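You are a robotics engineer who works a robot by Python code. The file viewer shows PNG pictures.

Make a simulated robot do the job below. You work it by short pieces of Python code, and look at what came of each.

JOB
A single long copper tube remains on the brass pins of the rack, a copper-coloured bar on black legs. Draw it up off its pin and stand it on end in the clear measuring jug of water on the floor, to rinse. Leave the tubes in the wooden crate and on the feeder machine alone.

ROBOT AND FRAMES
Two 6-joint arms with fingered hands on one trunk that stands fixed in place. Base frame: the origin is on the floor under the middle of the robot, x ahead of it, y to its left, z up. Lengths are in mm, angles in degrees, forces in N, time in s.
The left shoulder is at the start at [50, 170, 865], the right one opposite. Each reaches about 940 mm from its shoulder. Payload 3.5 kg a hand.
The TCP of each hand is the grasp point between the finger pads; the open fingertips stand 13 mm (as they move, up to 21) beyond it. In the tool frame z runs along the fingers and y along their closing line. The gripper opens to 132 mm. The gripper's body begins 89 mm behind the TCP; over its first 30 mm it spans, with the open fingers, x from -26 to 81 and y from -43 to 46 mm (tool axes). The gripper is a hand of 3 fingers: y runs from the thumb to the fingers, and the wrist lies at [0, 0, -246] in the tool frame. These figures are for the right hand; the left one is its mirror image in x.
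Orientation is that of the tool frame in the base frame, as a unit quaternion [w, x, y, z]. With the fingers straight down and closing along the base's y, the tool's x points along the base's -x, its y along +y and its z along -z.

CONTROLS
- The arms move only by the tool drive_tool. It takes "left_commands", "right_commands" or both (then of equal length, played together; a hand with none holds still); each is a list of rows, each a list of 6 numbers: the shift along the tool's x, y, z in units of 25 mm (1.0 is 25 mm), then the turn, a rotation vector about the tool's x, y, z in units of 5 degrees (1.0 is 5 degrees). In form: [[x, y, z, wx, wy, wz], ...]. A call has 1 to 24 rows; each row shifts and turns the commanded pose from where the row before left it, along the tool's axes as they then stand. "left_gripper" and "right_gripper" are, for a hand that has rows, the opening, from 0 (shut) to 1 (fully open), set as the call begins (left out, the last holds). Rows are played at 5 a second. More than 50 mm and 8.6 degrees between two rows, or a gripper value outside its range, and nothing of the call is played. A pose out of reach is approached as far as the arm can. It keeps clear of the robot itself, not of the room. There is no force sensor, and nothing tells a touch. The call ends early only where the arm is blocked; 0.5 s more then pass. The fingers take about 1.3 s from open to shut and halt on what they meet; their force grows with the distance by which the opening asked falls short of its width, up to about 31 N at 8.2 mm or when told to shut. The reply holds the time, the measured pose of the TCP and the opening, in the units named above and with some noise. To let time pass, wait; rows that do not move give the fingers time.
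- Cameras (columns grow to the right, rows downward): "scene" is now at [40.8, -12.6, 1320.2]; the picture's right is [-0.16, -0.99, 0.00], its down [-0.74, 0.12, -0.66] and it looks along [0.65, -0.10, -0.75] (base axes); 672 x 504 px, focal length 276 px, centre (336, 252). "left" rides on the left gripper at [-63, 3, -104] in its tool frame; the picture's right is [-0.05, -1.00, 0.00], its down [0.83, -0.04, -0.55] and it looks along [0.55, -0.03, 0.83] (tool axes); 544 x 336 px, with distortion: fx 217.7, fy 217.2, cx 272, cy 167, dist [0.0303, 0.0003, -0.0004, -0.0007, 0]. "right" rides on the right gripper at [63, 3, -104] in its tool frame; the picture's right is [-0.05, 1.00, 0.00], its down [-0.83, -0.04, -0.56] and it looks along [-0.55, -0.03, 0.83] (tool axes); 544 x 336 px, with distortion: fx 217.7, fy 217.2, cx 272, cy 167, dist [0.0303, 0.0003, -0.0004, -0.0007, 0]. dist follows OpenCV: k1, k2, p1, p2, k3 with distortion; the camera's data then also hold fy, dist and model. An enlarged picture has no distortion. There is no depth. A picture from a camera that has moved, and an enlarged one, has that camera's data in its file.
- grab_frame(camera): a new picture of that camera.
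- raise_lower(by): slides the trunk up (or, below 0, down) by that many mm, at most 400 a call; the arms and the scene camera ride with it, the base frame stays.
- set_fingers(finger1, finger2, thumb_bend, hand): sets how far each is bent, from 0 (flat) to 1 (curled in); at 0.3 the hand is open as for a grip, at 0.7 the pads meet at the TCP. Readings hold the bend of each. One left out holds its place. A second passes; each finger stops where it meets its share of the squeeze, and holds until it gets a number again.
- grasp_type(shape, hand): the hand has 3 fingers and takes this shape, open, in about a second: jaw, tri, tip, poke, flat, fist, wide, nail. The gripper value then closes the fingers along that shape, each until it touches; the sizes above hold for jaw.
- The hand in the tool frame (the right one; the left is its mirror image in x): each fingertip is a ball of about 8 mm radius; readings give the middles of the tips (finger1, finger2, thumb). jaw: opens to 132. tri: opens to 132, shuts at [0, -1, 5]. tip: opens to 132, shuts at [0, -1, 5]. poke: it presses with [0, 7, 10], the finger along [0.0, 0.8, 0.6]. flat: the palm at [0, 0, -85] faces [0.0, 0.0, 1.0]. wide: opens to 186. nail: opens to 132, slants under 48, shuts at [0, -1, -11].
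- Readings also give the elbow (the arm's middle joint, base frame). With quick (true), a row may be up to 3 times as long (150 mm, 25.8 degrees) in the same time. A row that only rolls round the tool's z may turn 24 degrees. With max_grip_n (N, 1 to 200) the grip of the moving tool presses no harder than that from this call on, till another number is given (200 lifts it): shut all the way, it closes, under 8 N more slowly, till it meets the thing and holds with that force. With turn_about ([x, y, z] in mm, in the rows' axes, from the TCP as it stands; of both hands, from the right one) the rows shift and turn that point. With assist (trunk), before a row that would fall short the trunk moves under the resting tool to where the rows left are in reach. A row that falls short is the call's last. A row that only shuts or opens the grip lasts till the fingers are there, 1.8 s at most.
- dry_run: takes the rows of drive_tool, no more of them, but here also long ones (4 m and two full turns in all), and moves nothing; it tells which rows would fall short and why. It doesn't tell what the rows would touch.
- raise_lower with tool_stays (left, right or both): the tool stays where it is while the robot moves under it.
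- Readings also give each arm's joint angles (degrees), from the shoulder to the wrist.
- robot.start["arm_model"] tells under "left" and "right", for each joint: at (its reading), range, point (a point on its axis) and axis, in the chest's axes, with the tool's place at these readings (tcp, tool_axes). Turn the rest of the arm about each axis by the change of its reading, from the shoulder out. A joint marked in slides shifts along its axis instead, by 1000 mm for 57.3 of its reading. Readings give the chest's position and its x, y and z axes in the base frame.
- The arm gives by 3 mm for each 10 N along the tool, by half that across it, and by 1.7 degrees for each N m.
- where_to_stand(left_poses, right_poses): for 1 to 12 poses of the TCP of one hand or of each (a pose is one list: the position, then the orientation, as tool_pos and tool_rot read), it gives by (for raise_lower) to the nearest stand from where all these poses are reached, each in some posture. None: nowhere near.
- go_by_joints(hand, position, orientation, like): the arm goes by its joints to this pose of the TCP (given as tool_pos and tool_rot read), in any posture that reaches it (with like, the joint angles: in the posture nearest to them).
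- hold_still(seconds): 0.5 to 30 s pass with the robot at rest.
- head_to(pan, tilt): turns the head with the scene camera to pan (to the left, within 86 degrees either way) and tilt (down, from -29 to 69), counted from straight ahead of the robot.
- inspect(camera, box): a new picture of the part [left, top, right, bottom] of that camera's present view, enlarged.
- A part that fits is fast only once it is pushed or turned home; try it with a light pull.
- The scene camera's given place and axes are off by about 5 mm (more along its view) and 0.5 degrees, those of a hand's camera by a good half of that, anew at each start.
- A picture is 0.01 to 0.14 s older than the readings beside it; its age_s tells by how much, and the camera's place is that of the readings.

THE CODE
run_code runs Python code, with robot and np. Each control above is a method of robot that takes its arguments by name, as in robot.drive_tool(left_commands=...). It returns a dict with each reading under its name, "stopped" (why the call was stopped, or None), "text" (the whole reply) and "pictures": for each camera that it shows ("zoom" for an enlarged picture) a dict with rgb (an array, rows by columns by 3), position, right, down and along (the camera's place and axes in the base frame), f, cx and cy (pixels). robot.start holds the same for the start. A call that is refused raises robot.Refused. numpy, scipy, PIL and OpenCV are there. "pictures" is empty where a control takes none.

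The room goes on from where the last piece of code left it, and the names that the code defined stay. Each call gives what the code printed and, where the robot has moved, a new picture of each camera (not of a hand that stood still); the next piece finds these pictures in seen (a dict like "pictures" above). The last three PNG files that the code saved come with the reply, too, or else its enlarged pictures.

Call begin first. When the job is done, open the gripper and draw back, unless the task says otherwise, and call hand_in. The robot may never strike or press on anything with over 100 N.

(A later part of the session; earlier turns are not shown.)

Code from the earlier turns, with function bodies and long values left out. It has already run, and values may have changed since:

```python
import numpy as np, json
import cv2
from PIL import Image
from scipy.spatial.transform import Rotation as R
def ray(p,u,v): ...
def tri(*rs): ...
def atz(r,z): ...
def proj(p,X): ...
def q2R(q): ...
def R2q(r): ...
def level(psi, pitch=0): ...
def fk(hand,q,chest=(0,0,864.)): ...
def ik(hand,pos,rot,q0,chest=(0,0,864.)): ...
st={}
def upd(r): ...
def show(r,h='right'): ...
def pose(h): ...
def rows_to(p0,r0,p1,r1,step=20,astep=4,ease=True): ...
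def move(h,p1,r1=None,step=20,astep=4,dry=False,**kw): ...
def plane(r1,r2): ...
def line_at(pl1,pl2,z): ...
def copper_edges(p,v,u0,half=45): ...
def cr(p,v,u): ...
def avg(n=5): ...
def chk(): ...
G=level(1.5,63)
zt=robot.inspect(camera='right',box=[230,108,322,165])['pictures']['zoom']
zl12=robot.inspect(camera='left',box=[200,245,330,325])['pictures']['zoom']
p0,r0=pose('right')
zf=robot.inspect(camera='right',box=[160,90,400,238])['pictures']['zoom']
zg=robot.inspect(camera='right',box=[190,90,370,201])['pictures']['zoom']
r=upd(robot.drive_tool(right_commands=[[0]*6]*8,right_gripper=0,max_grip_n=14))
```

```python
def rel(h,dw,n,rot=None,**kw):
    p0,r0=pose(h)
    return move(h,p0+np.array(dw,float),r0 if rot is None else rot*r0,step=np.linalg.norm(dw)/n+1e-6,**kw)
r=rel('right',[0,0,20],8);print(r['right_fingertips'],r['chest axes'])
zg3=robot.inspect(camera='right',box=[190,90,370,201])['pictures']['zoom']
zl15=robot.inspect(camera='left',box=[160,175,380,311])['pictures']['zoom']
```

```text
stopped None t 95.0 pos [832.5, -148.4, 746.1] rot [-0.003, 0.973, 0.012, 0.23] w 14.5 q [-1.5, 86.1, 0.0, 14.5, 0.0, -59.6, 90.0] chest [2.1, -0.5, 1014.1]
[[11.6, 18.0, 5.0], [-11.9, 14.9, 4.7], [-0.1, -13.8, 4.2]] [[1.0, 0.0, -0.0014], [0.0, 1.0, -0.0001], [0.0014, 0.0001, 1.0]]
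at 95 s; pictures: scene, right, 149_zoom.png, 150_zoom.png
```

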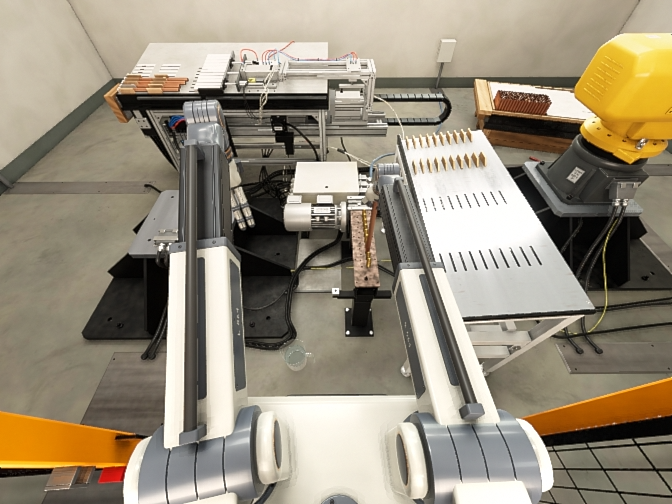

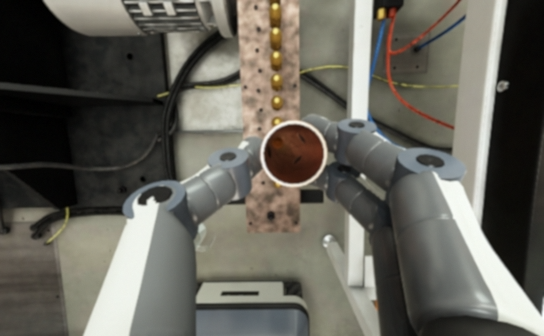

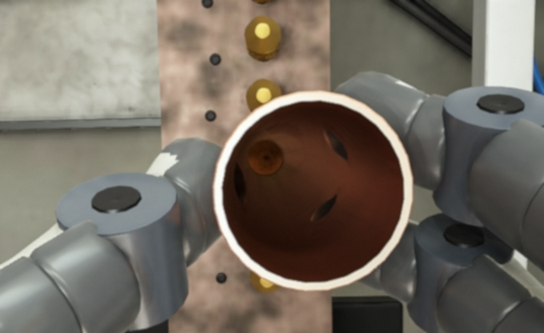

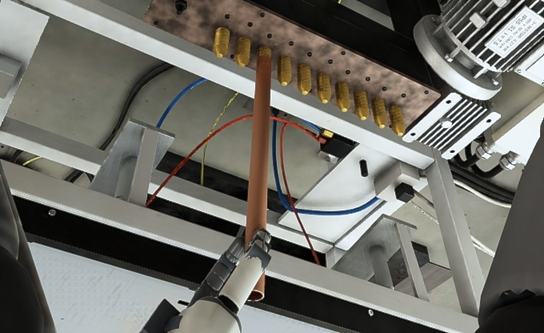

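```python
r=move('right',[833.5,-148.4,826],None,step=5);print(r['right_fingertips'],r['chest axes'])
zg4=robot.inspect(camera='right',box=[190,90,370,201])['pictures']['zoom']
zl16=robot.inspect(camera='left',box=[160,175,380,311])['pictures']['zoom']
```

```text
stopped None t 98.8 pos [833.5, -148.1, 826.1] rot [-0.003, 0.973, 0.012, 0.23] w 14.4 q [-1.6, 92.8, 0.0, 14.6, 0.0, -66.3, 90.1] chest [2.1, -0.5, 1014.1]
[[11.9, 16.8, 6.2], [-11.9, 14.9, 4.7], [-0.1, -13.8, 4.2]] [[1.0, 0.0, -0.0014], [0.0, 1.0, -0.0001], [0.0014, 0.0001, 1.0]]
at 99 s; pictures: scene, right, 153_zoom.png, 154_zoom.png
```

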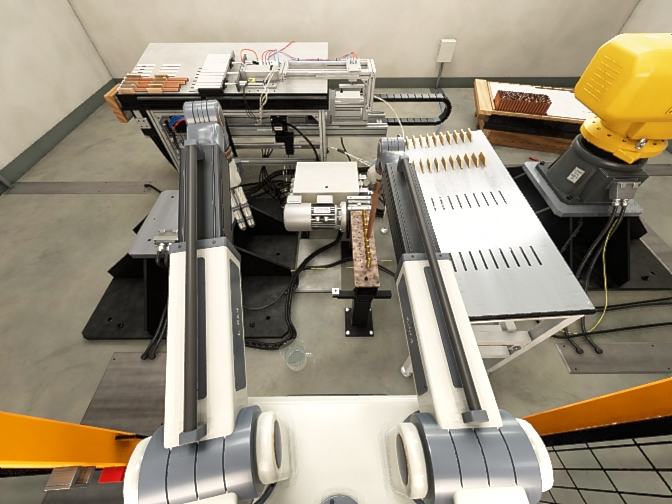

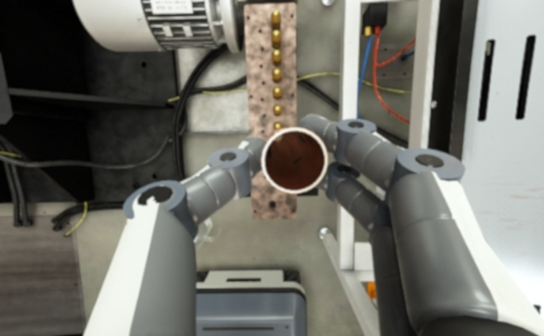

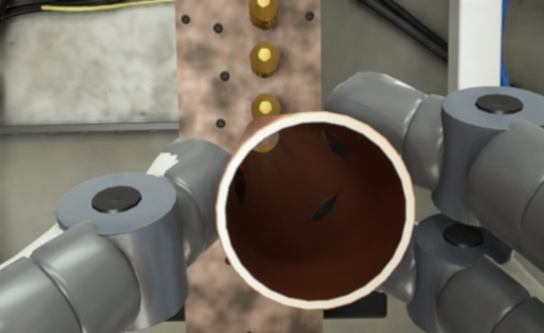

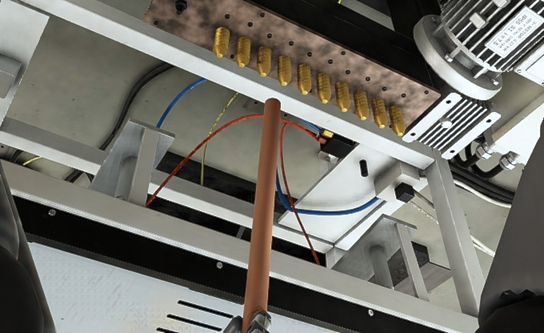

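```python
def down(head):  # fingers down, tool x along heading
    return R.from_euler('z',head-180,degrees=True)*q2R([0,0,1,0])
ch=st['chest position']
q1,cst=ik('left',np.array([520,520,800.]),down(-98),[38,93,0,9,0,-93,135],ch);print(q1,cst)
r=upd(robot.go_by_joints(hand='left',position=[520,520,800],orientation=R2q(down(-98)),like=[float(x) for x in q1]));show(r,'left');show(r)
zg5=robot.inspect(camera='right',box=[190,90,370,201])['pictures']['zoom']
```

```text
[ 36.78  93.02   0.     9.52  -0.03 -93.07 135.22] 8.240508238204596e-24
stopped None t 104.6 pos [519.8, 520.2, 800.0] rot [-0.002, -0.655, 0.755, 0.001] w 131.9 q [36.7, 93.2, 0.0, 9.6, -0.1, -93.5, 135.2] chest [2.0, -0.1, 1014.1]
stopped None t 104.6 pos [833.7, -147.8, 825.9] rot [-0.003, 0.973, 0.012, 0.23] w 13.9 q [-1.6, 92.8, 0.0, 14.6, 0.0, -66.3, 90.1] chest [2.0, -0.1, 1014.1]
at 105 s; pictures: scene, left, 157_zoom.png
```

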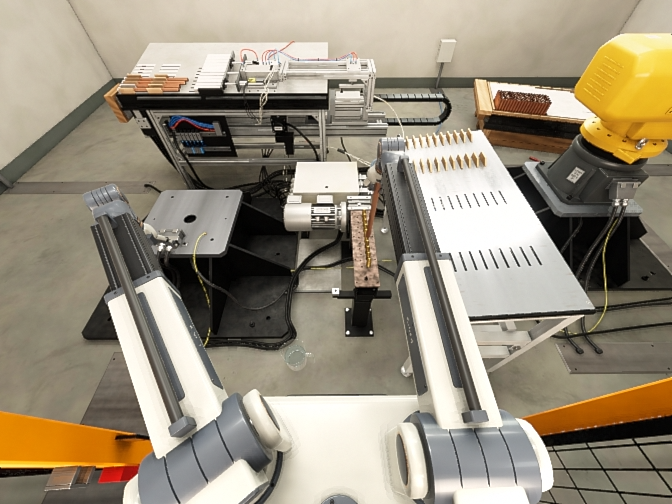

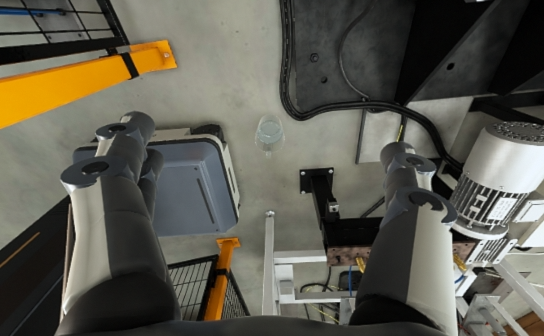

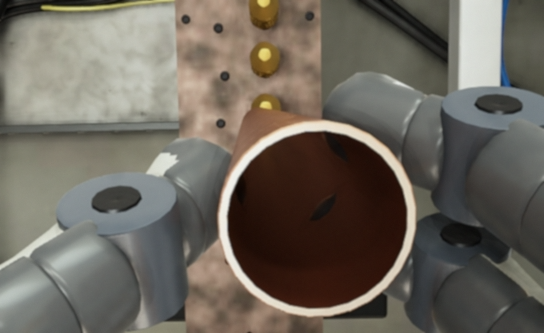

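```python
def head_for(x,y): return np.degrees(np.arctan2(y+170,x-50))
r=move('right',[590,90,815],level(head_for(590,90),68),step=18,astep=2);print(r['right_fingertips'])
zg6=robot.inspect(camera='right',box=[190,90,370,201])['pictures']['zoom']
```

```text
stopped None t 109.2 pos [591.0, 90.4, 814.0] rot [-0.042, 0.957, 0.219, 0.186] w 13.1 q [-25.7, 93.4, 0.0, 5.0, -0.1, -71.2, 89.9] chest [-0.2, 0.7, 1014.5]
[[12.3, 16.5, 4.9], [-12.2, 14.3, 5.0], [-0.1, -13.8, 4.2]]
at 109 s; pictures: scene, right, 160_zoom.png
```

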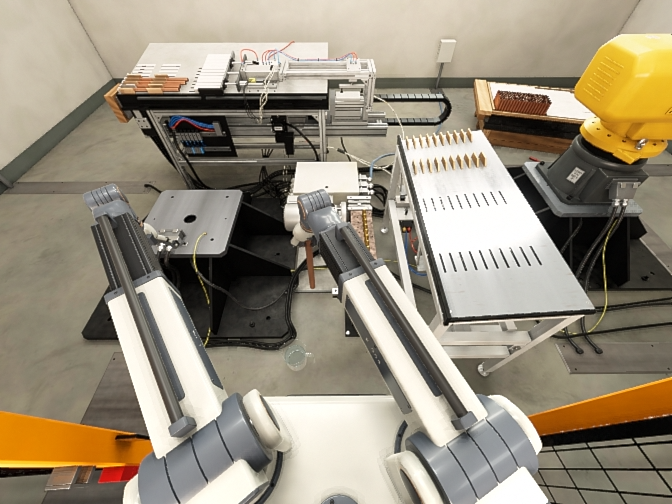

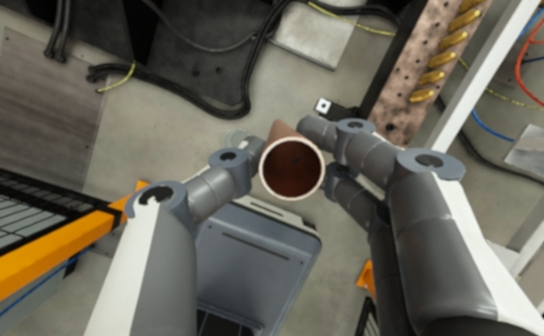

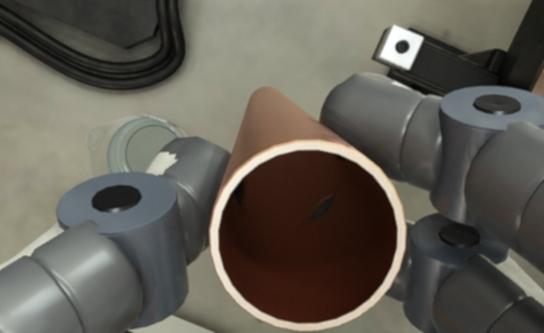

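```python
r=move('right',[475,200,740],level(head_for(475,200),70),step=18,astep=2)
r=upd(robot.raise_lower(by=-200));show(r)
r=move('right',[475,200,490],level(head_for(475,200),71),step=12,astep=2);print(r['right_fingertips'])
zg7=robot.inspect(camera='right',box=[190,70,370,205])['pictures']['zoom']
zj=robot.inspect(camera='left',box=[150,130,390,278])['pictures']['zoom']
```

```text
stopped None t 111.8 pos [473.1, 199.5, 740.1] rot [-0.061, 0.923, 0.343, 0.16] w 13.1 q [-41.0, 85.0, 0.0, 3.4, 0.1, -65.2, 90.1] chest [-0.3, 0.9, 1014.5]
stopped None t 114.8 pos [473.7, 199.6, 540.6] rot [-0.061, 0.923, 0.344, 0.16] w 13.1 q [-41.0, 84.8, 0.0, 3.4, 0.2, -64.9, 90.1] chest [0.5, 0.5, 816.4]
stopped None t 116.4 pos [474.9, 199.8, 489.8] rot [-0.058, 0.924, 0.345, 0.158] w 13.0 q [-41.1, 79.0, 0.0, 4.0, -0.3, -59.5, 90.3] chest [0.5, 0.5, 816.3]
[[12.3, 16.5, 4.9], [-12.2, 14.3, 5.0], [-0.1, -13.8, 4.2]]
at 116 s; pictures: scene, right, left, 165_zoom.png, 166_zoom.png
```

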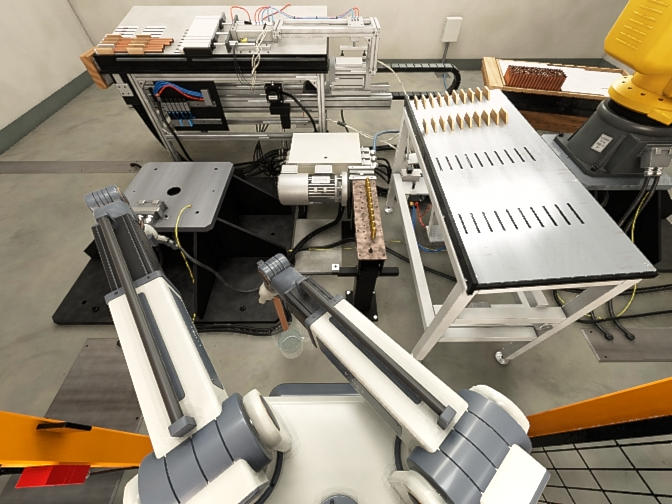

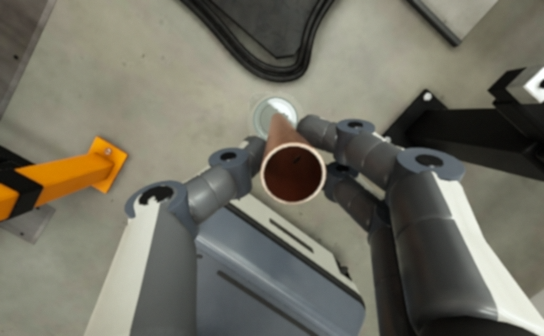

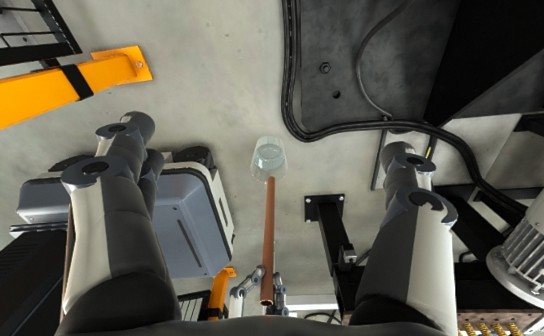

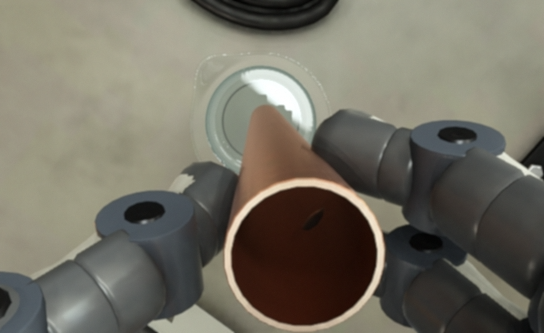

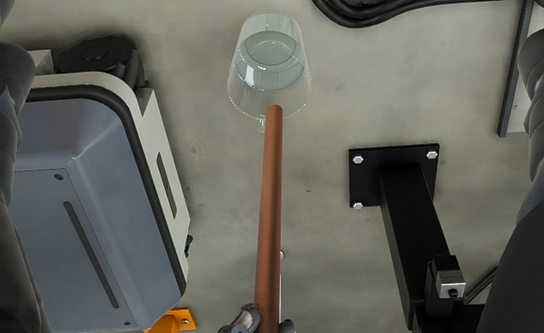

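```python
zs=robot.inspect(camera='scene',box=[230,275,350,365])['pictures']['zoom']
zj2=robot.inspect(camera='left',box=[215,128,325,196])['pictures']['zoom']
zj3=robot.inspect(camera='left',box=[210,255,320,323])['pictures']['zoom']
```

```text
at 116 s; pictures: 168_zoom.png, 169_zoom.png, 170_zoom.png
```

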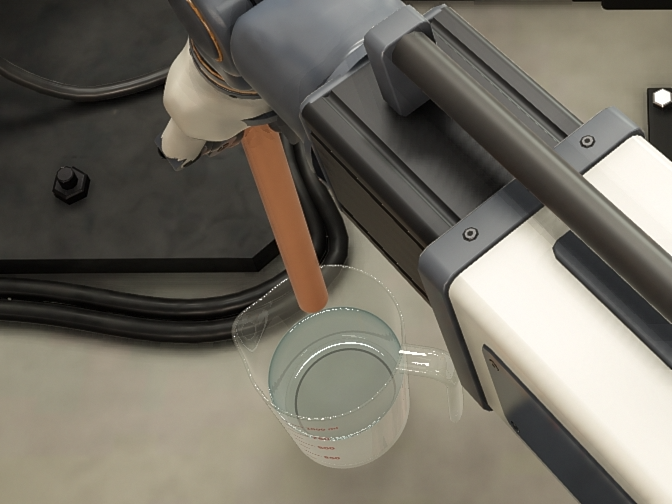

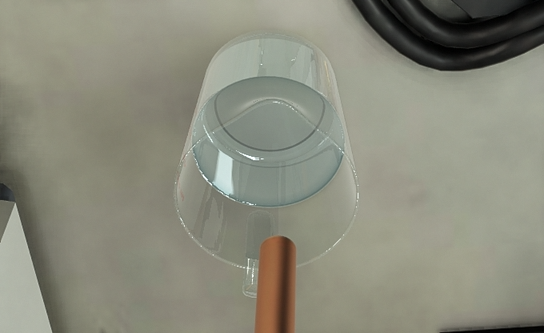

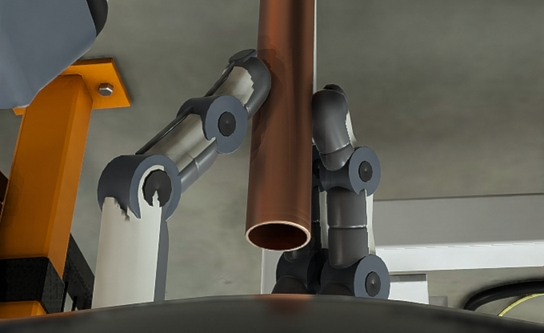

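```python
print('foot',tri(ray(zs,313,299),ray(zj2,278,250),ray(zg7,265,120)))
print('foot R+L',tri(ray(zj2,278,250),ray(zg7,265,120)))
print('top',tri(ray(zj3,278,235),ray(zg7,304,256)))
print('water',tri(ray(zs,337,374),ray(zj2,269,142),ray(zg7,260,121)))
print('ring',tri(ray(zs,345,396),ray(zj2,269,111),ray(zg7,260,120)))
print('rim',tri(ray(zs,323,343),ray(zj2,266,190),ray(zg7,260,121)))
print('top by R',atz(ray(zg7,304,256),535),np.linalg.norm(atz(ray(zg7,225,256),535)-atz(ray(zg7,384,256),535)))
print(zg7['position'],zg7['f'])
print('rim dia',np.linalg.norm(atz(ray(zj2,175,190),131)-atz(ray(zj2,358,190),131)),'ring dia',np.linalg.norm(atz(ray(zj2,215,111),12)-atz(ray(zj2,325,111),12)))
print('outer base near edge on floor',atz(ray(zj2,270,29),0),atz(ray(zs,352,468),0))
```

```text
foot (array([485.2 , 201.79, 196.65]), [3.254018489922708, 2.2706954075402033, 2.091161056811053])
foot R+L (array([486.87, 202.82, 201.37]), [0.3237261965679841, 0.32372619656799123])
top (array([480.67, 193.98, 527.81]), [0.8028009785905554, 0.8028009785905476])
water (array([477.81, 200.53,  68.24]), [4.052461490101792, 2.991744809748486, 3.3991753203878186])
ring (array([476.95, 199.84,  22.53]), [4.564323927609181, 3.4122824976367645, 3.9409972885283855])
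rim (array([478.34, 202.57, 131.7 ]), [4.036549064869322, 2.534920284980827, 4.233741151109529])
top by R [482.75 195.75 535.  ] 22.634401961514314
[495.7 213.9 608.8] 538.1
rim dia 118.7636685203311 ring dia 82.10141562914436
outer base near edge on floor [483.73 251.09   0.  ] [422.32 192.57   0.  ]
at 116 s; pictures: none, as the robot has not moved
```

```python
def straighten(top,foot):
    d=np.array(foot,float)-top;d/=np.linalg.norm(d);ax=np.cross(d,[0,0,-1.]);return R.from_rotvec(ax)
Rs=straighten([480.7,194,528],[486.5,202.5,200]);print(np.degrees(Rs.as_rotvec()))
p0,r0=pose('right')
r=move('right',p0+[-3.5,5.8,-20],Rs*r0,step=5)
r=rel('right',[0,0,-135],16)
r=upd(robot.hold_still(seconds=.5))
def views():
    zr=robot.inspect(camera='right',box=[190,70,370,215])['pictures']['zoom']
    za=robot.inspect(camera='left',box=[200,128,340,265])['pictures']['zoom']
    zs=robot.inspect(camera='scene',box=[240,295,340,370])['pictures']['zoom']
    return zr,za,zs
zr_,za_,zs_=views()
```

```text
[-1.48  1.01  0.  ]
stopped None t 118.3 pos [472.3, 205.5, 469.8] rot [-0.048, 0.925, 0.349, 0.144] w 13.0 q [-41.9, 77.2, 0.0, 4.7, -0.9, -59.6, 91.0] chest [0.5, 0.5, 816.3]
stopped None t 122.4 pos [472.2, 205.5, 335.9] rot [-0.048, 0.925, 0.349, 0.144] w 12.7 q [-42.0, 63.4, 0.0, 7.4, -1.2, -45.8, 91.4] chest [0.5, 0.5, 816.3]
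at 123 s; pictures: scene, right, 174_zoom.png, 175_zoom.png, 176_zoom.png
```

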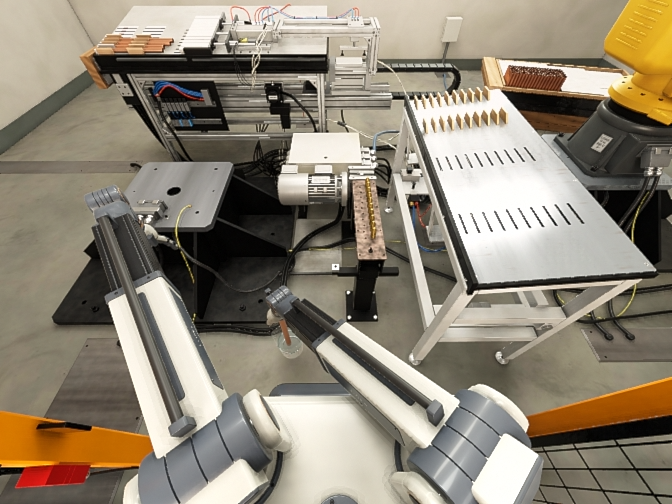

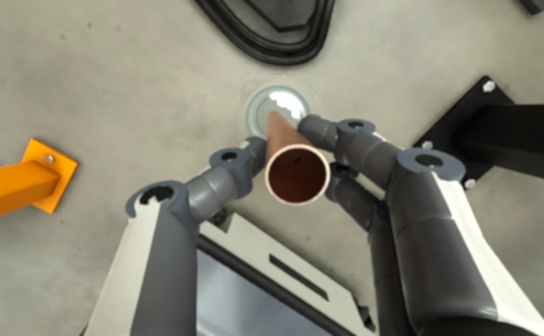

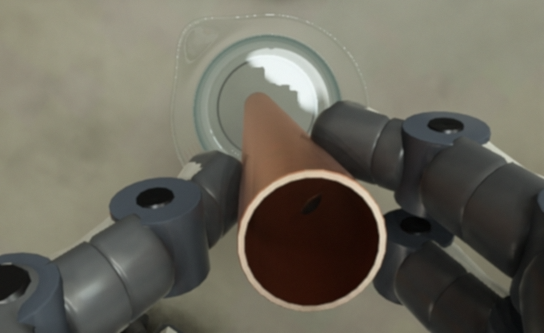

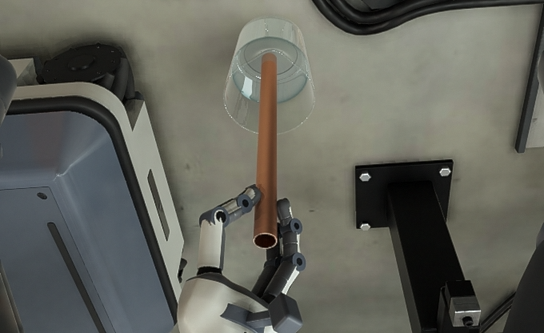

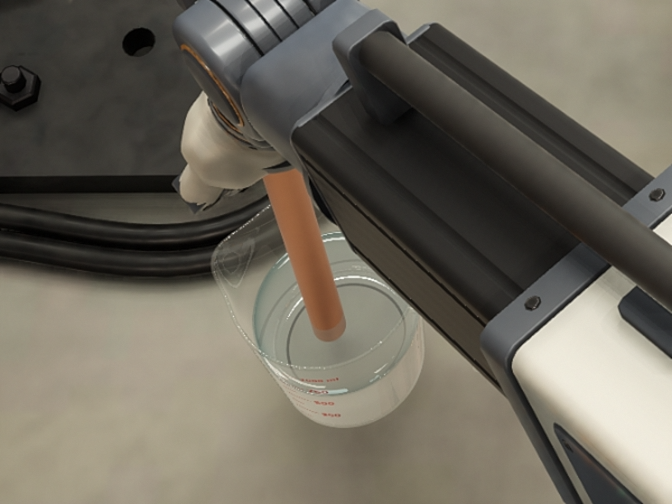

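```python
foot,e1=tri(ray(zr_,259,106),ray(za_,269,59));top,e2=tri(ray(zr_,312,239),ray(za_,265,241))
print(foot,e1,top,e2,np.linalg.norm(top-foot))
print('3 views foot',tri(ray(zr_,259,106),ray(za_,269,59),ray(zs_,330,326)))
print('ring',tri(ray(zr_,266,106),ray(za_,270,55)))
zb_=robot.inspect(camera='left',box=[225,128,315,184])['pictures']['zoom']
zt_=robot.inspect(camera='left',box=[225,195,315,251])['pictures']['zoom']
zr2_=robot.inspect(camera='right',box=[230,85,320,141])['pictures']['zoom']
```

```text
[477.64 207.25  52.39] [0.21150083198679537, 0.21150083198683217] [478.54 198.98 373.16] [0.2569749035824078, 0.25697490358246694] 320.8741109117468
3 views foot (array([476.05, 206.89,  48.22]), [1.6421082692963682, 2.095161495131211, 3.1768543642255356])
ring (array([479.33, 202.03,  32.04]), [1.2991582211449368, 1.2991582211449448])
at 123 s; pictures: 178_zoom.png, 179_zoom.png, 180_zoom.png
```

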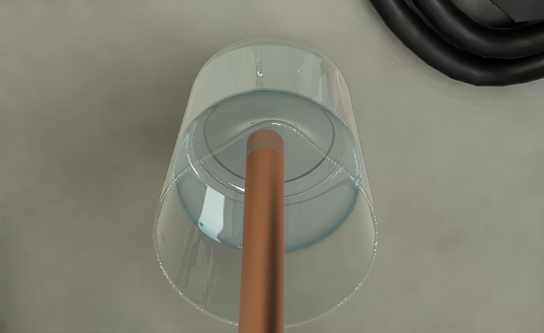

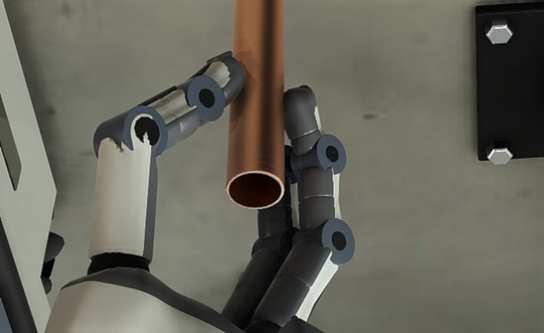

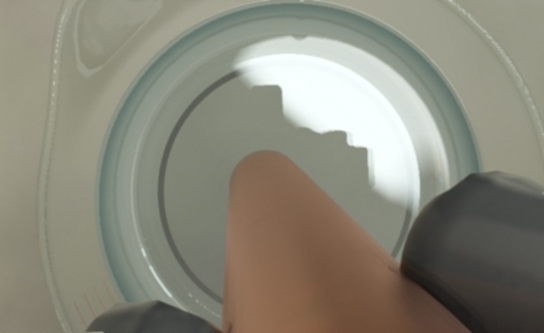

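```python
Rs=straighten([478.5,199,373],[477.6,207.2,48]);print(np.degrees(Rs.as_rotvec()))
p0,r0=pose('right')
r=move('right',p0+[0,0,-30],Rs*r0,step=5)
def foot_row(z):
    im=z['rgb'].astype(float);s=(im[...,0]-im[...,2])/(im.sum(2)+30)
    s=cv2.GaussianBlur(s,(0,0),1.0)
    m=(s>0.085).astype(np.uint8);n,lab,stt,_=cv2.connectedComponentsWithStats(m);k=1+np.argmax(stt[1:,4])
    ys,xs=np.where(lab==k);y0=ys.min();return y0,xs[(ys>y0+15)&(ys<y0+25)].mean()
def snap():
    zb=robot.inspect(camera='left',box=[225,128,315,184])['pictures']['zoom']
    zt=robot.inspect(camera='left',box=[225,190,315,246])['pictures']['zoom']
    zr=robot.inspect(camera='right',box=[230,95,370,215])['pictures']['zoom']
    return zb,zt,zr
print(foot_row(zb_))
log=[snap()];print(foot_row(log[-1][0]))
```

```text
[-1.45 -0.16 -0.  ]
stopped None t 125.0 pos [473.4, 205.6, 304.8] rot [-0.035, 0.925, 0.352, 0.141] w 12.6 q [-42.7, 60.9, 0.0, 8.3, -3.5, -44.3, 93.3] chest [0.5, 0.6, 816.3]
(np.int64(129), np.float64(264.94303797468353))
(np.int64(122), np.float64(270.21864951768487))
at 125 s; pictures: scene, right, 182_zoom.png, 183_zoom.png, 184_zoom.png
```

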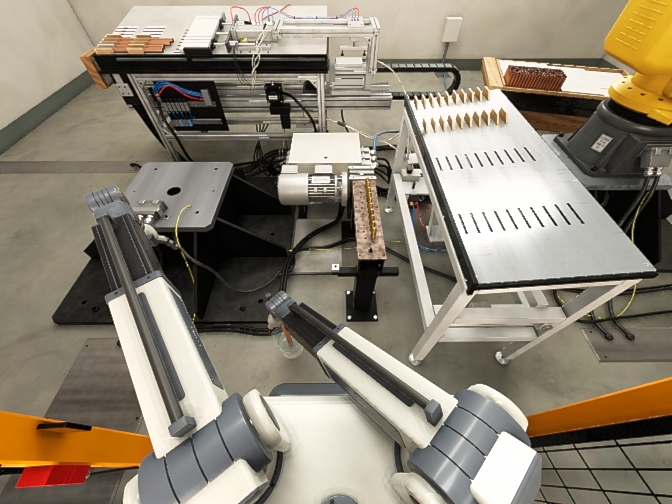

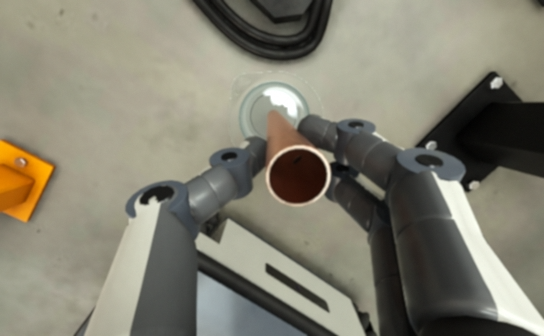

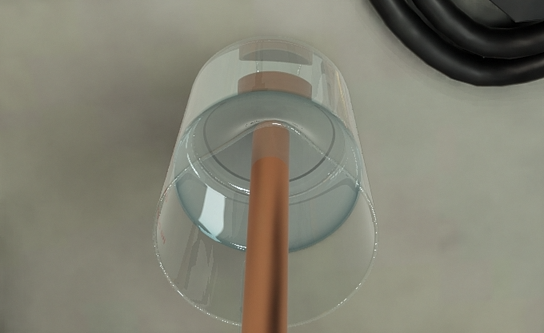

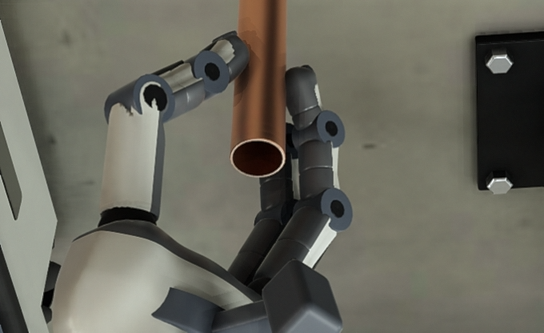

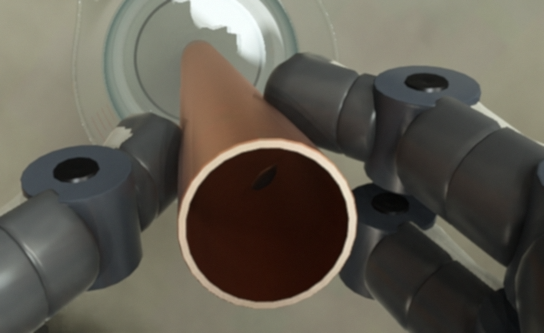

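```python
zb,zt2,zr3=log[-1]
top,e=tri(ray(zt2,258,157),ray(zr3,268,223));print(top,e)
for z in (30,17,5): 
    X=atz(ray(zr3,197,57),z);print(z,X,proj(zb,X),proj(zb,X+[0,11,0]))
zs2=robot.inspect(camera='scene',box=[255,315,325,367])['pictures']['zoom']
for z in (30,17,5): print(z,proj(zs2,atz(ray(zr3,197,57),z)))
Image.fromarray(zb['rgb'][60:200,190:350]).resize((800,700),Image.BICUBIC).save('foot.png')
Image.fromarray(zs2['rgb']).save('zs2.png')
```

```text
[478.84 198.72 340.92] [0.26776439818303854, 0.2677643981830807]
30 [480.38 202.07  30.  ] [271.65 132.1 ] [269.85 115.99]
17 [479.93 201.26  17.  ] [271.31 122.72] [269.54 106.77]
5 [479.52 200.52   5.  ] [271.01 114.29] [269.26  98.49]
30 [347.37 274.35]
17 [352.46 284.99]
5 [357.08 294.66]
at 125 s; pictures: foot.png, zs2.png
```

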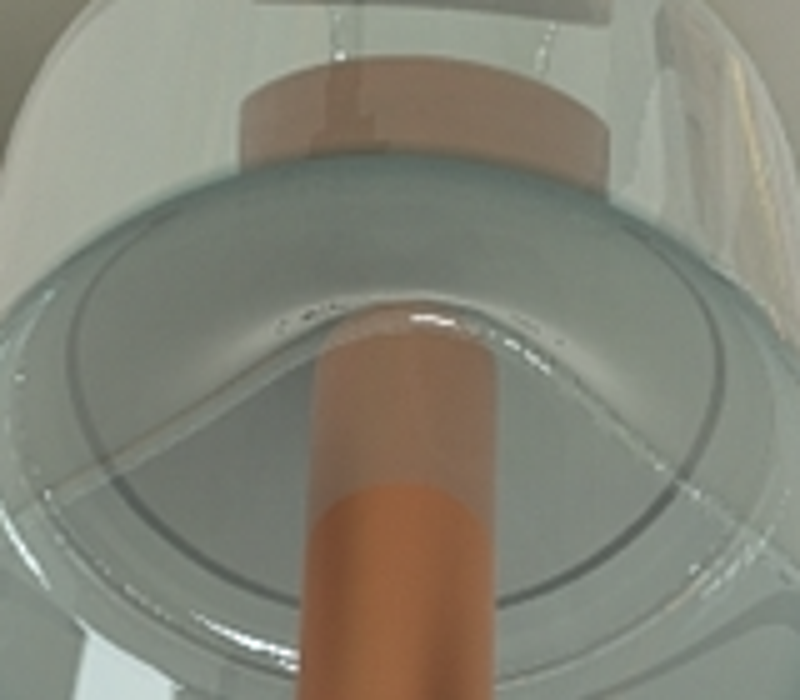

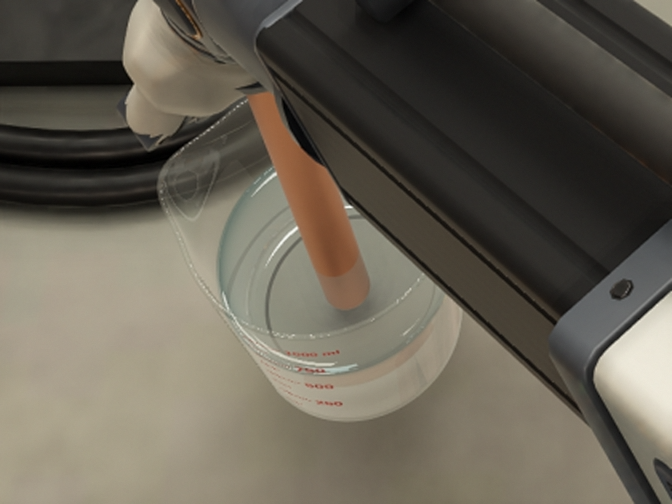

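```python
def track(ref,img,c,hw,sr=45):
    g0=cv2.cvtColor(ref,cv2.COLOR_RGB2GRAY).astype(np.float32);g1=cv2.cvtColor(img,cv2.COLOR_RGB2GRAY).astype(np.float32)
    x,y=c;T=g0[y-hw[1]:y+hw[1],x-hw[0]:x+hw[0]]
    x0=max(0,x-hw[0]-sr);y0=max(0,y-hw[1]-sr)
    S=g1[y0:y+hw[1]+sr,x0:x+hw[0]+sr];m=cv2.matchTemplate(S,T,cv2.TM_CCOEFF_NORMED)
    _,mx,_,(i,j)=cv2.minMaxLoc(m)
    def sub(a,b,c_): return 0.5*(a-c_)/(a-2*b+c_)
    dx=sub(m[j,i-1],m[j,i],m[j,i+1]) if 0<i<m.shape[1]-1 else 0;dy=sub(m[j-1,i],m[j,i],m[j+1,i]) if 0<j<m.shape[0]-1 else 0
    return np.array([x0+i+dx+hw[0]-x,y0+j+dy+hw[1]-y])
ref=zt2['rgb'];refR=zr3['rgb']
prev=0
for k in range(6):
    p0,r0=pose('right');d=r0.inv().apply([0,0,-2.5])/25
    r=upd(robot.drive_tool(right_commands=[[*map(float,d/2),0,0,0]]*2+[[0]*6]*2))
    zt3=robot.inspect(camera='left',box=[225,190,315,246])['pictures']['zoom']
    zr4=robot.inspect(camera='right',box=[230,95,370,215])['pictures']['zoom']
    tt=track(ref,zt3['rgb'],(258,157),(27,21));hh=track(ref,zt3['rgb'],(335,208),(22,24))
    print(k,r['right_tool_pos'],'top',tt,'hand',hh,'topR',track(refR,zr4['rgb'],(268,223),(95,88),15),r['chest axes'][0],r['right_grip_width'])
    if tt[1]-hh[1]>2.0 or (k>0 and prev-tt[1]<1.8):break
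    prev=tt[1]
```

```text
0 [472.9, 205.0, 302.5] top [-0.3  -3.98] hand [-0.59 -4.76] topR [1.51 1.22] [1.0, 0.0, -0.0008] 12.6
1 [472.6, 205.7, 300.1] top [-0.36 -8.91] hand [-0.72 -9.88] topR [1.12 1.47] [1.0, 0.0, -0.0008] 12.6
2 [472.9, 204.5, 297.3] top [ -1.56 -13.75] hand [ -2.   -14.84] topR [-1.16  1.72] [1.0, 0.0, -0.0008] 12.5
3 [472.0, 204.9, 294.7] top [ -1.27 -17.36] hand [ -1.5  -18.77] topR [-0.59  3.34] [1.0, 0.0, -0.0008] 12.5
4 [473.1, 205.0, 291.9] top [ -1.55 -22.6 ] hand [ -2.3  -24.45] topR [-0.4   3.57] [1.0, 0.0, -0.0008] 12.5
5 [472.2, 204.7, 291.8] top [ -1.06 -24.91] hand [ -1.91 -26.95] topR [-0.08  3.5 ] [1.0, 0.0, -0.0007] 12.6
at 130 s; pictures: scene, right, 201_zoom.png, 203_zoom.png, 204_zoom.png
```

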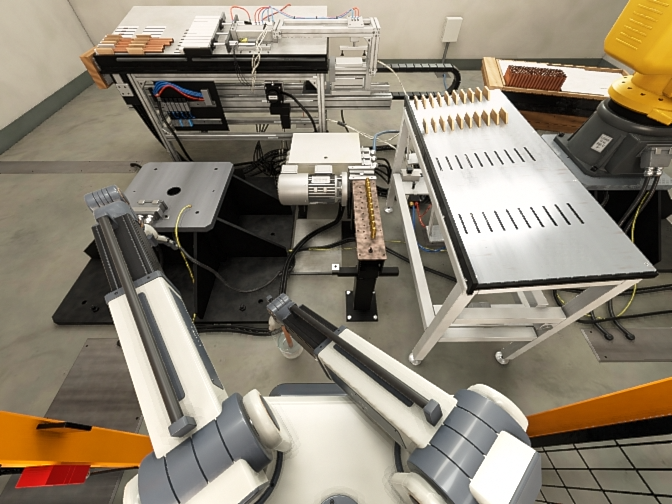

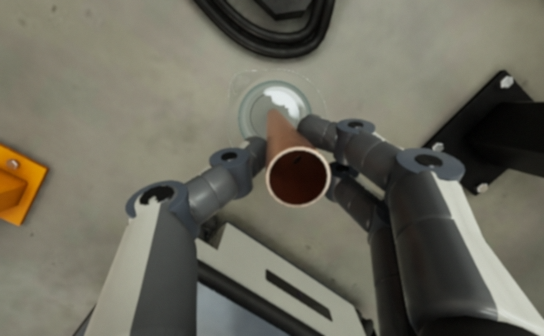

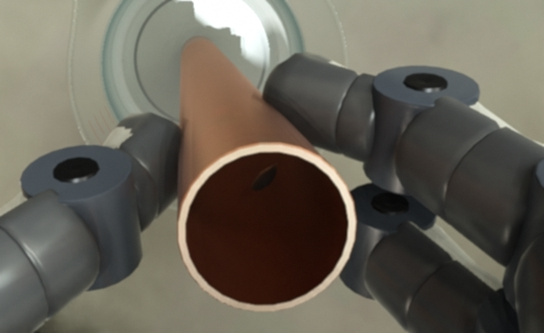

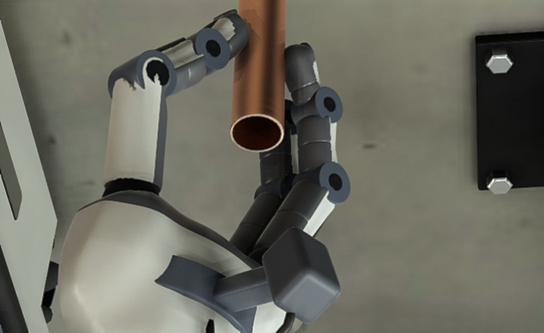

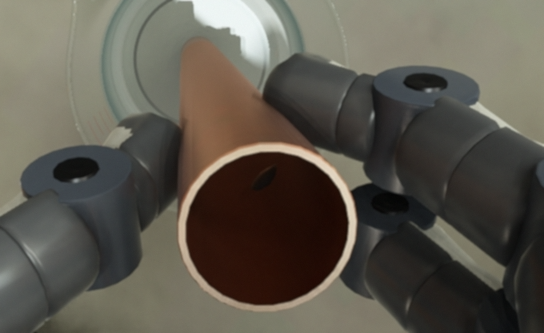

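```python
def stepz(dw):
    p0,r0=pose('right');d=r0.inv().apply(dw)/25
    r=upd(robot.drive_tool(right_commands=[[*map(float,d/2),0,0,0]]*2+[[0]*6]*3))
    return r
def look(r):
    global zt3,zr4
    zt3=robot.inspect(camera='left',box=[225,190,315,246])['pictures']['zoom']
    zr4=robot.inspect(camera='right',box=[230,95,370,215])['pictures']['zoom']
    tt=track(ref,zt3['rgb'],(258,157),(27,21));hh=track(ref,zt3['rgb'],(335,208),(22,24))
    print(r['right_tool_pos'],r['right_joint angles'],'top',tt,'hand',hh,'topR',track(refR,zr4['rgb'],(268,223),(95,88),15),r['chest axes'][0],r['chest position'],r['right_grip_width'])
r=stepz([0,0,-2.0]);look(r)
zs3=robot.inspect(camera='scene',box=[255,315,325,367])['pictures']['zoom']
```

```text
[472.9, 205.1, 289.5] [-42.6, 59.5, 0.0, 8.7, -3.4, -42.7, 93.2] top [ -0.33 -24.57] hand [ -1.72 -27.74] topR [1.65 4.13] [1.0, 0.0, -0.0005] [0.2, 0.4, 816.4] 12.9
at 132 s; pictures: scene, 207_zoom.png, 208_zoom.png, 209_zoom.png
```

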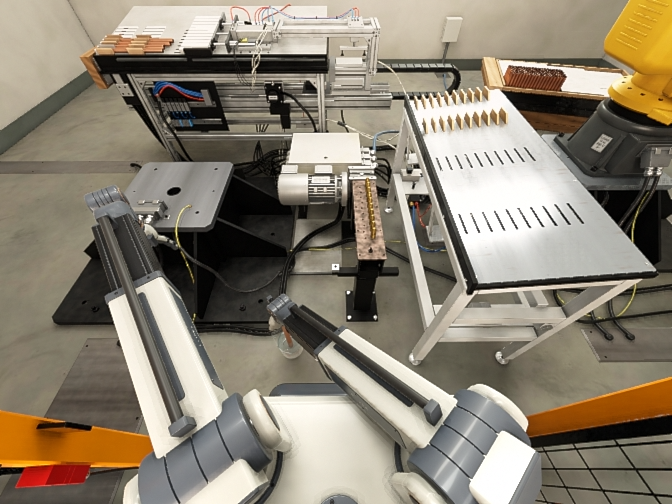

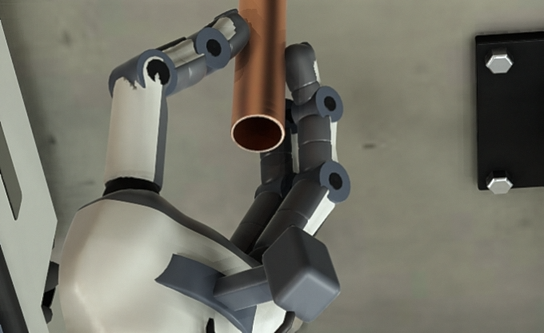

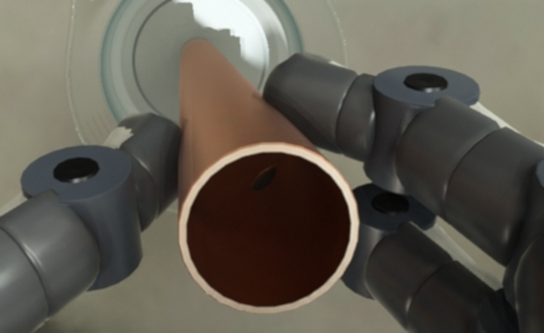

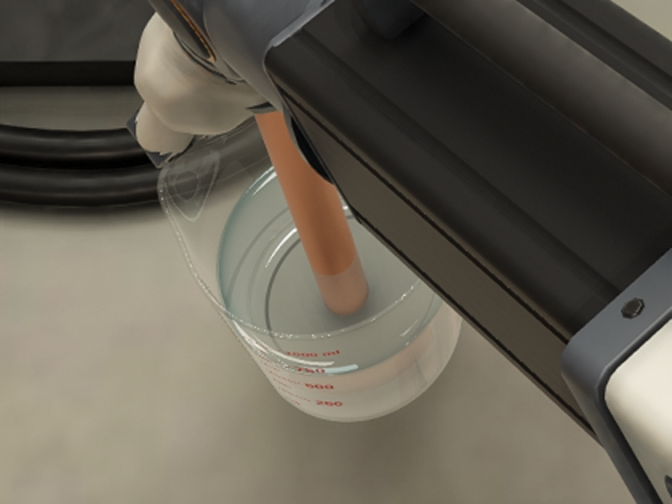

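```python
r=stepz([0,0,1.5]);look(r)
zA=robot.inspect(camera='left',box=[200,140,340,226])['pictures']['zoom']
zS=robot.inspect(camera='scene',box=[255,315,325,367])['pictures']['zoom']
zR=robot.inspect(camera='right',box=[230,95,370,215])['pictures']['zoom']
def cedges(p,v,u0,half=60,frac=.5):
    im=p['rgb'].astype(float);row=im[v-2:v+3].mean(0);s=(row[:,0]-row[:,2])/(row.sum(1)+30)
    return s
for v in (90,120,150,180): print('L',v,np.array(copper_edges(zA,v,268)))
for v,u in ((130,285),(170,298),(210,314),(240,326),(255,332)): print('S',v,np.array(copper_edges(zS,v,u,60)))
```

```text
[473.3, 204.6, 289.9] [-42.5, 59.6, 0.0, 8.7, -3.3, -42.8, 93.1] top [  0.81 -23.62] hand [ -0.41 -26.69] topR [1.74 4.11] [1.0, 0.0, -0.0007] [0.4, 0.5, 816.3] 12.9
L 90 [257.01 282.34]
L 120 [254.95 282.11]
L 150 [253.26 281.64]
L 180 [251.46 281.37]
S 130 [260.82 290.62]
S 170 [276.43 321.07]
S 210 [290.8  343.17]
S 240 [301.55 353.02]
S 255 [307.07 356.02]
at 133 s; pictures: scene, 214_zoom.png, 215_zoom.png, 216_zoom.png
```

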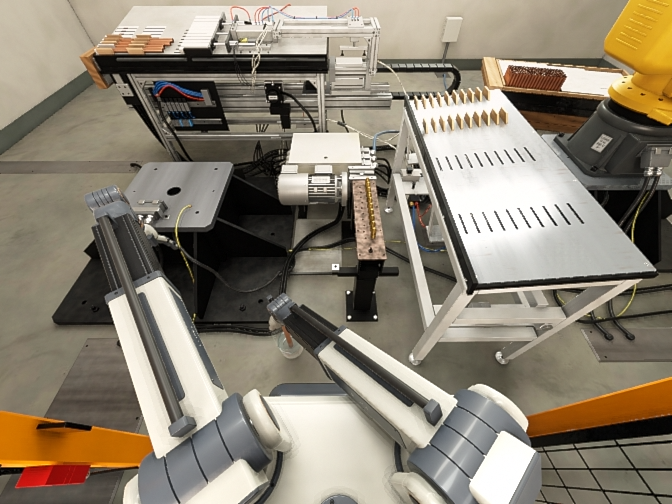

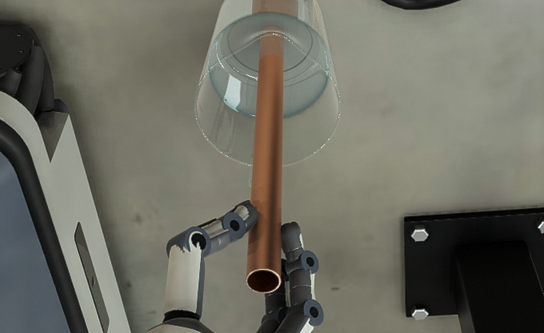

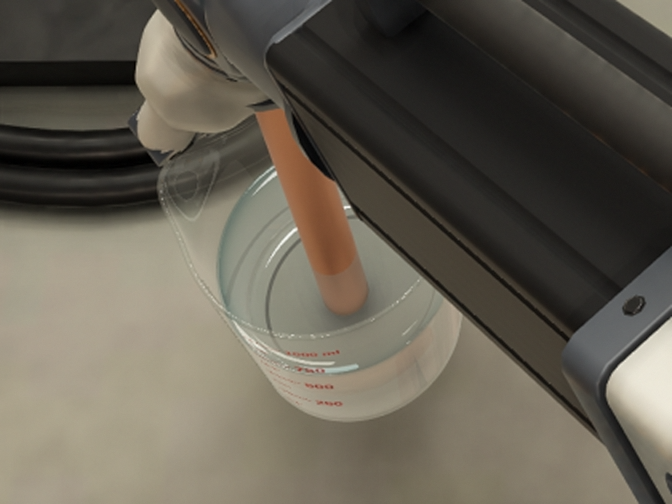

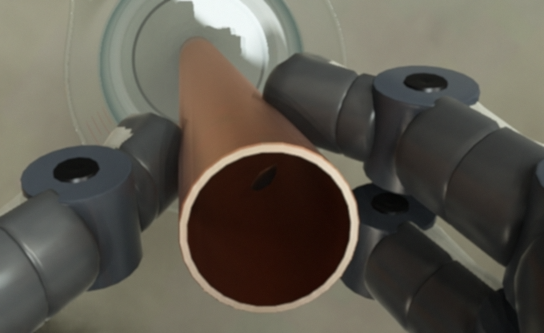

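```python
PL=plane(ray(zA,269.7,90),ray(zA,264,280));print('left plane normal',PL[0],'tilt comp deg',np.degrees(PL[0][2]))
top,e=tri(ray(zA,264,280),ray(zR,269.7,227));print('top',top,e)
print('foot by R',atz(ray(zR,196.5,54),18))
# scene: left silhouette edge
PS=plane(ray(zS,260.8,130),ray(zS,307.07,255));print('scene plane',PS[0],np.degrees(PS[0][2]))
ax=np.cross(PL[0],PS[0]);ax/=ax[2];print('axis slope deg',np.degrees(ax[:2]))
# reference: upright tube on rack with the right camera
print('ref top',atz(ray(zg,272,192),zg['position'][2]-74),'ref pin',atz(ray(zg,265,158),488))
print('top by R scale',atz(ray(zR,269.7,227),zR['position'][2]-zR['f']*22/180*1.0), zR['f'],zR['position'])
```

```text
left plane normal [-0.99  0.12 -0.  ] tilt comp deg -0.11776018492598696
top [478.97 197.66 327.18] [0.04020839017589419, 0.04020839017580525]
foot by R [481.52 204.92  18.  ]
scene plane [-0.43  0.9   0.01] 0.30222703852131216
axis slope deg [-0.17 -0.42]
ref top [ 836.42 -153.58  773.7 ] ref pin [ 835.51 -153.02  488.  ]
top by R scale [480.5  200.39 335.27] 604.1 [494.1 225.3 409.1]
at 133 s; pictures: none, as the robot has not moved
```

```python
p0,r0=pose('right')
r=upd(robot.drive_tool(right_commands=[[0]*6]*6,right_gripper=0,max_grip_n=4));look(r)
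r=upd(robot.drive_tool(right_commands=[[0]*6]*8,right_gripper=0.18));look(r);print(r['right_fingertips'])
r=upd(robot.hold_still(seconds=2));look(r)
zA2=robot.inspect(camera='left',box=[200,140,340,226])['pictures']['zoom']
```

```text
[473.3, 204.6, 289.9] [-42.5, 59.6, 0.0, 8.7, -3.3, -42.8, 93.0] top [  0.63 -23.72] hand [  0.09 -25.49] topR [0.6  3.72] [1.0, 0.0, -0.0007] [0.3, 0.5, 816.3] 13.6
[472.8, 205.5, 289.3] [-42.6, 59.5, 0.0, 8.7, -3.3, -42.7, 93.2] top [  1.35 -31.62] hand [ -0.47 -26.66] topR [-15 -15] [1.0, 0.0, -0.0007] [0.4, 0.5, 816.3] 24.4
[[12.0, 20.0, 4.8], [-12.1, 20.3, 5.5], [-0.2, -21.1, 4.5]]
[472.8, 205.5, 289.3] [-42.6, 59.5, 0.0, 8.7, -3.3, -42.7, 93.2] top [  1.39 -31.6 ] hand [ -0.44 -26.66] topR [-15 -15] [1.0, 0.0, -0.0007] [0.4, 0.5, 816.3] 24.4
at 139 s; pictures: scene, right, 225_zoom.png, 226_zoom.png, 227_zoom.png
```

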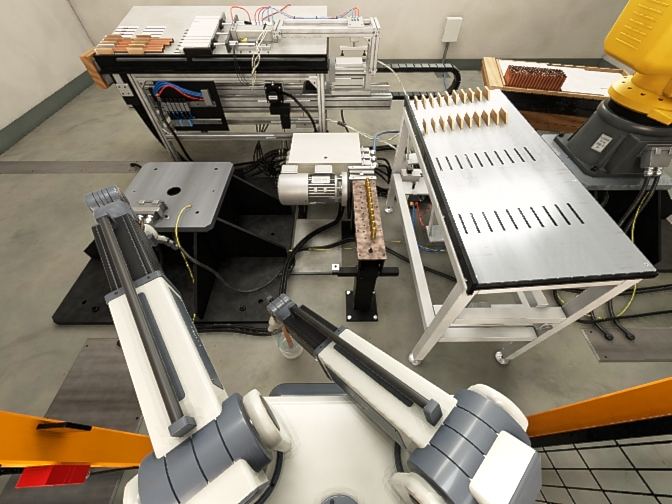

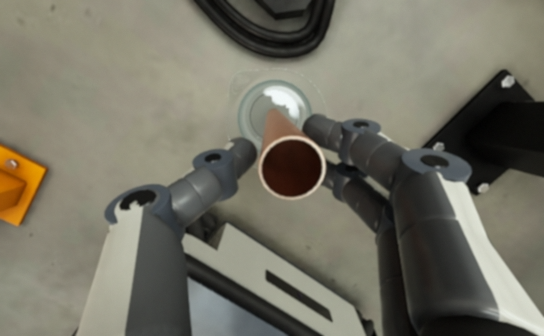

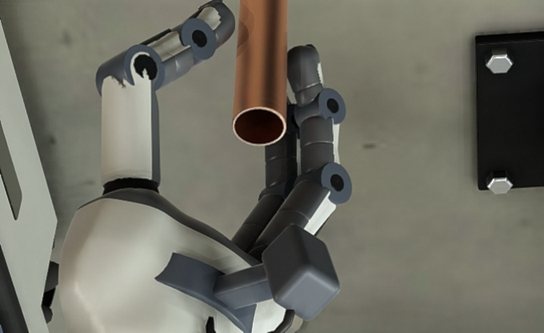

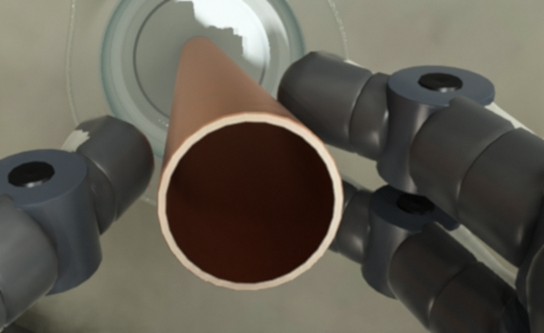

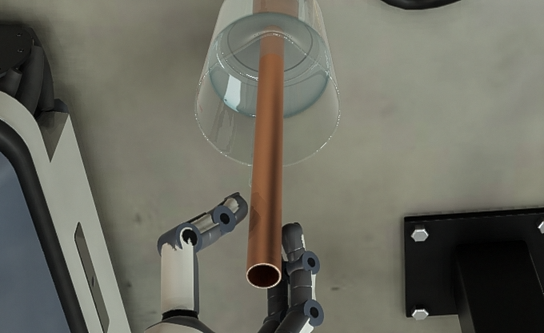

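```python
r=upd(robot.drive_tool(right_commands=[[0]*6]*8,right_gripper=0.27));look(r)
r=upd(robot.hold_still(seconds=1.5));look(r)
tt=track(ref,zt3['rgb'],(258,157),(27,21))
if np.linalg.norm(tt-[1.39,-31.6])<3:
    r=upd(robot.drive_tool(right_commands=[[0]*6]*8,right_gripper=0.7));look(r)
    r=upd(robot.hold_still(seconds=2));look(r)
```

```text
[472.7, 205.5, 289.3] [-42.6, 59.5, 0.0, 8.7, -3.3, -42.7, 93.2] top [  4.62 -29.12] hand [  3.54 -20.78] topR [  1.41 -15.  ] [1.0, 0.0, -0.0007] [0.4, 0.5, 816.3] 35.9
[472.7, 205.5, 289.3] [-42.6, 59.5, 0.0, 8.7, -3.3, -42.7, 93.2] top [  4.57 -29.1 ] hand [  3.49 -20.8 ] topR [  1.44 -15.  ] [1.0, 0.0, -0.0007] [0.4, 0.5, 816.3] 35.9
at 142 s; pictures: scene, right, 231_zoom.png, 233_zoom.png, 234_zoom.png
```

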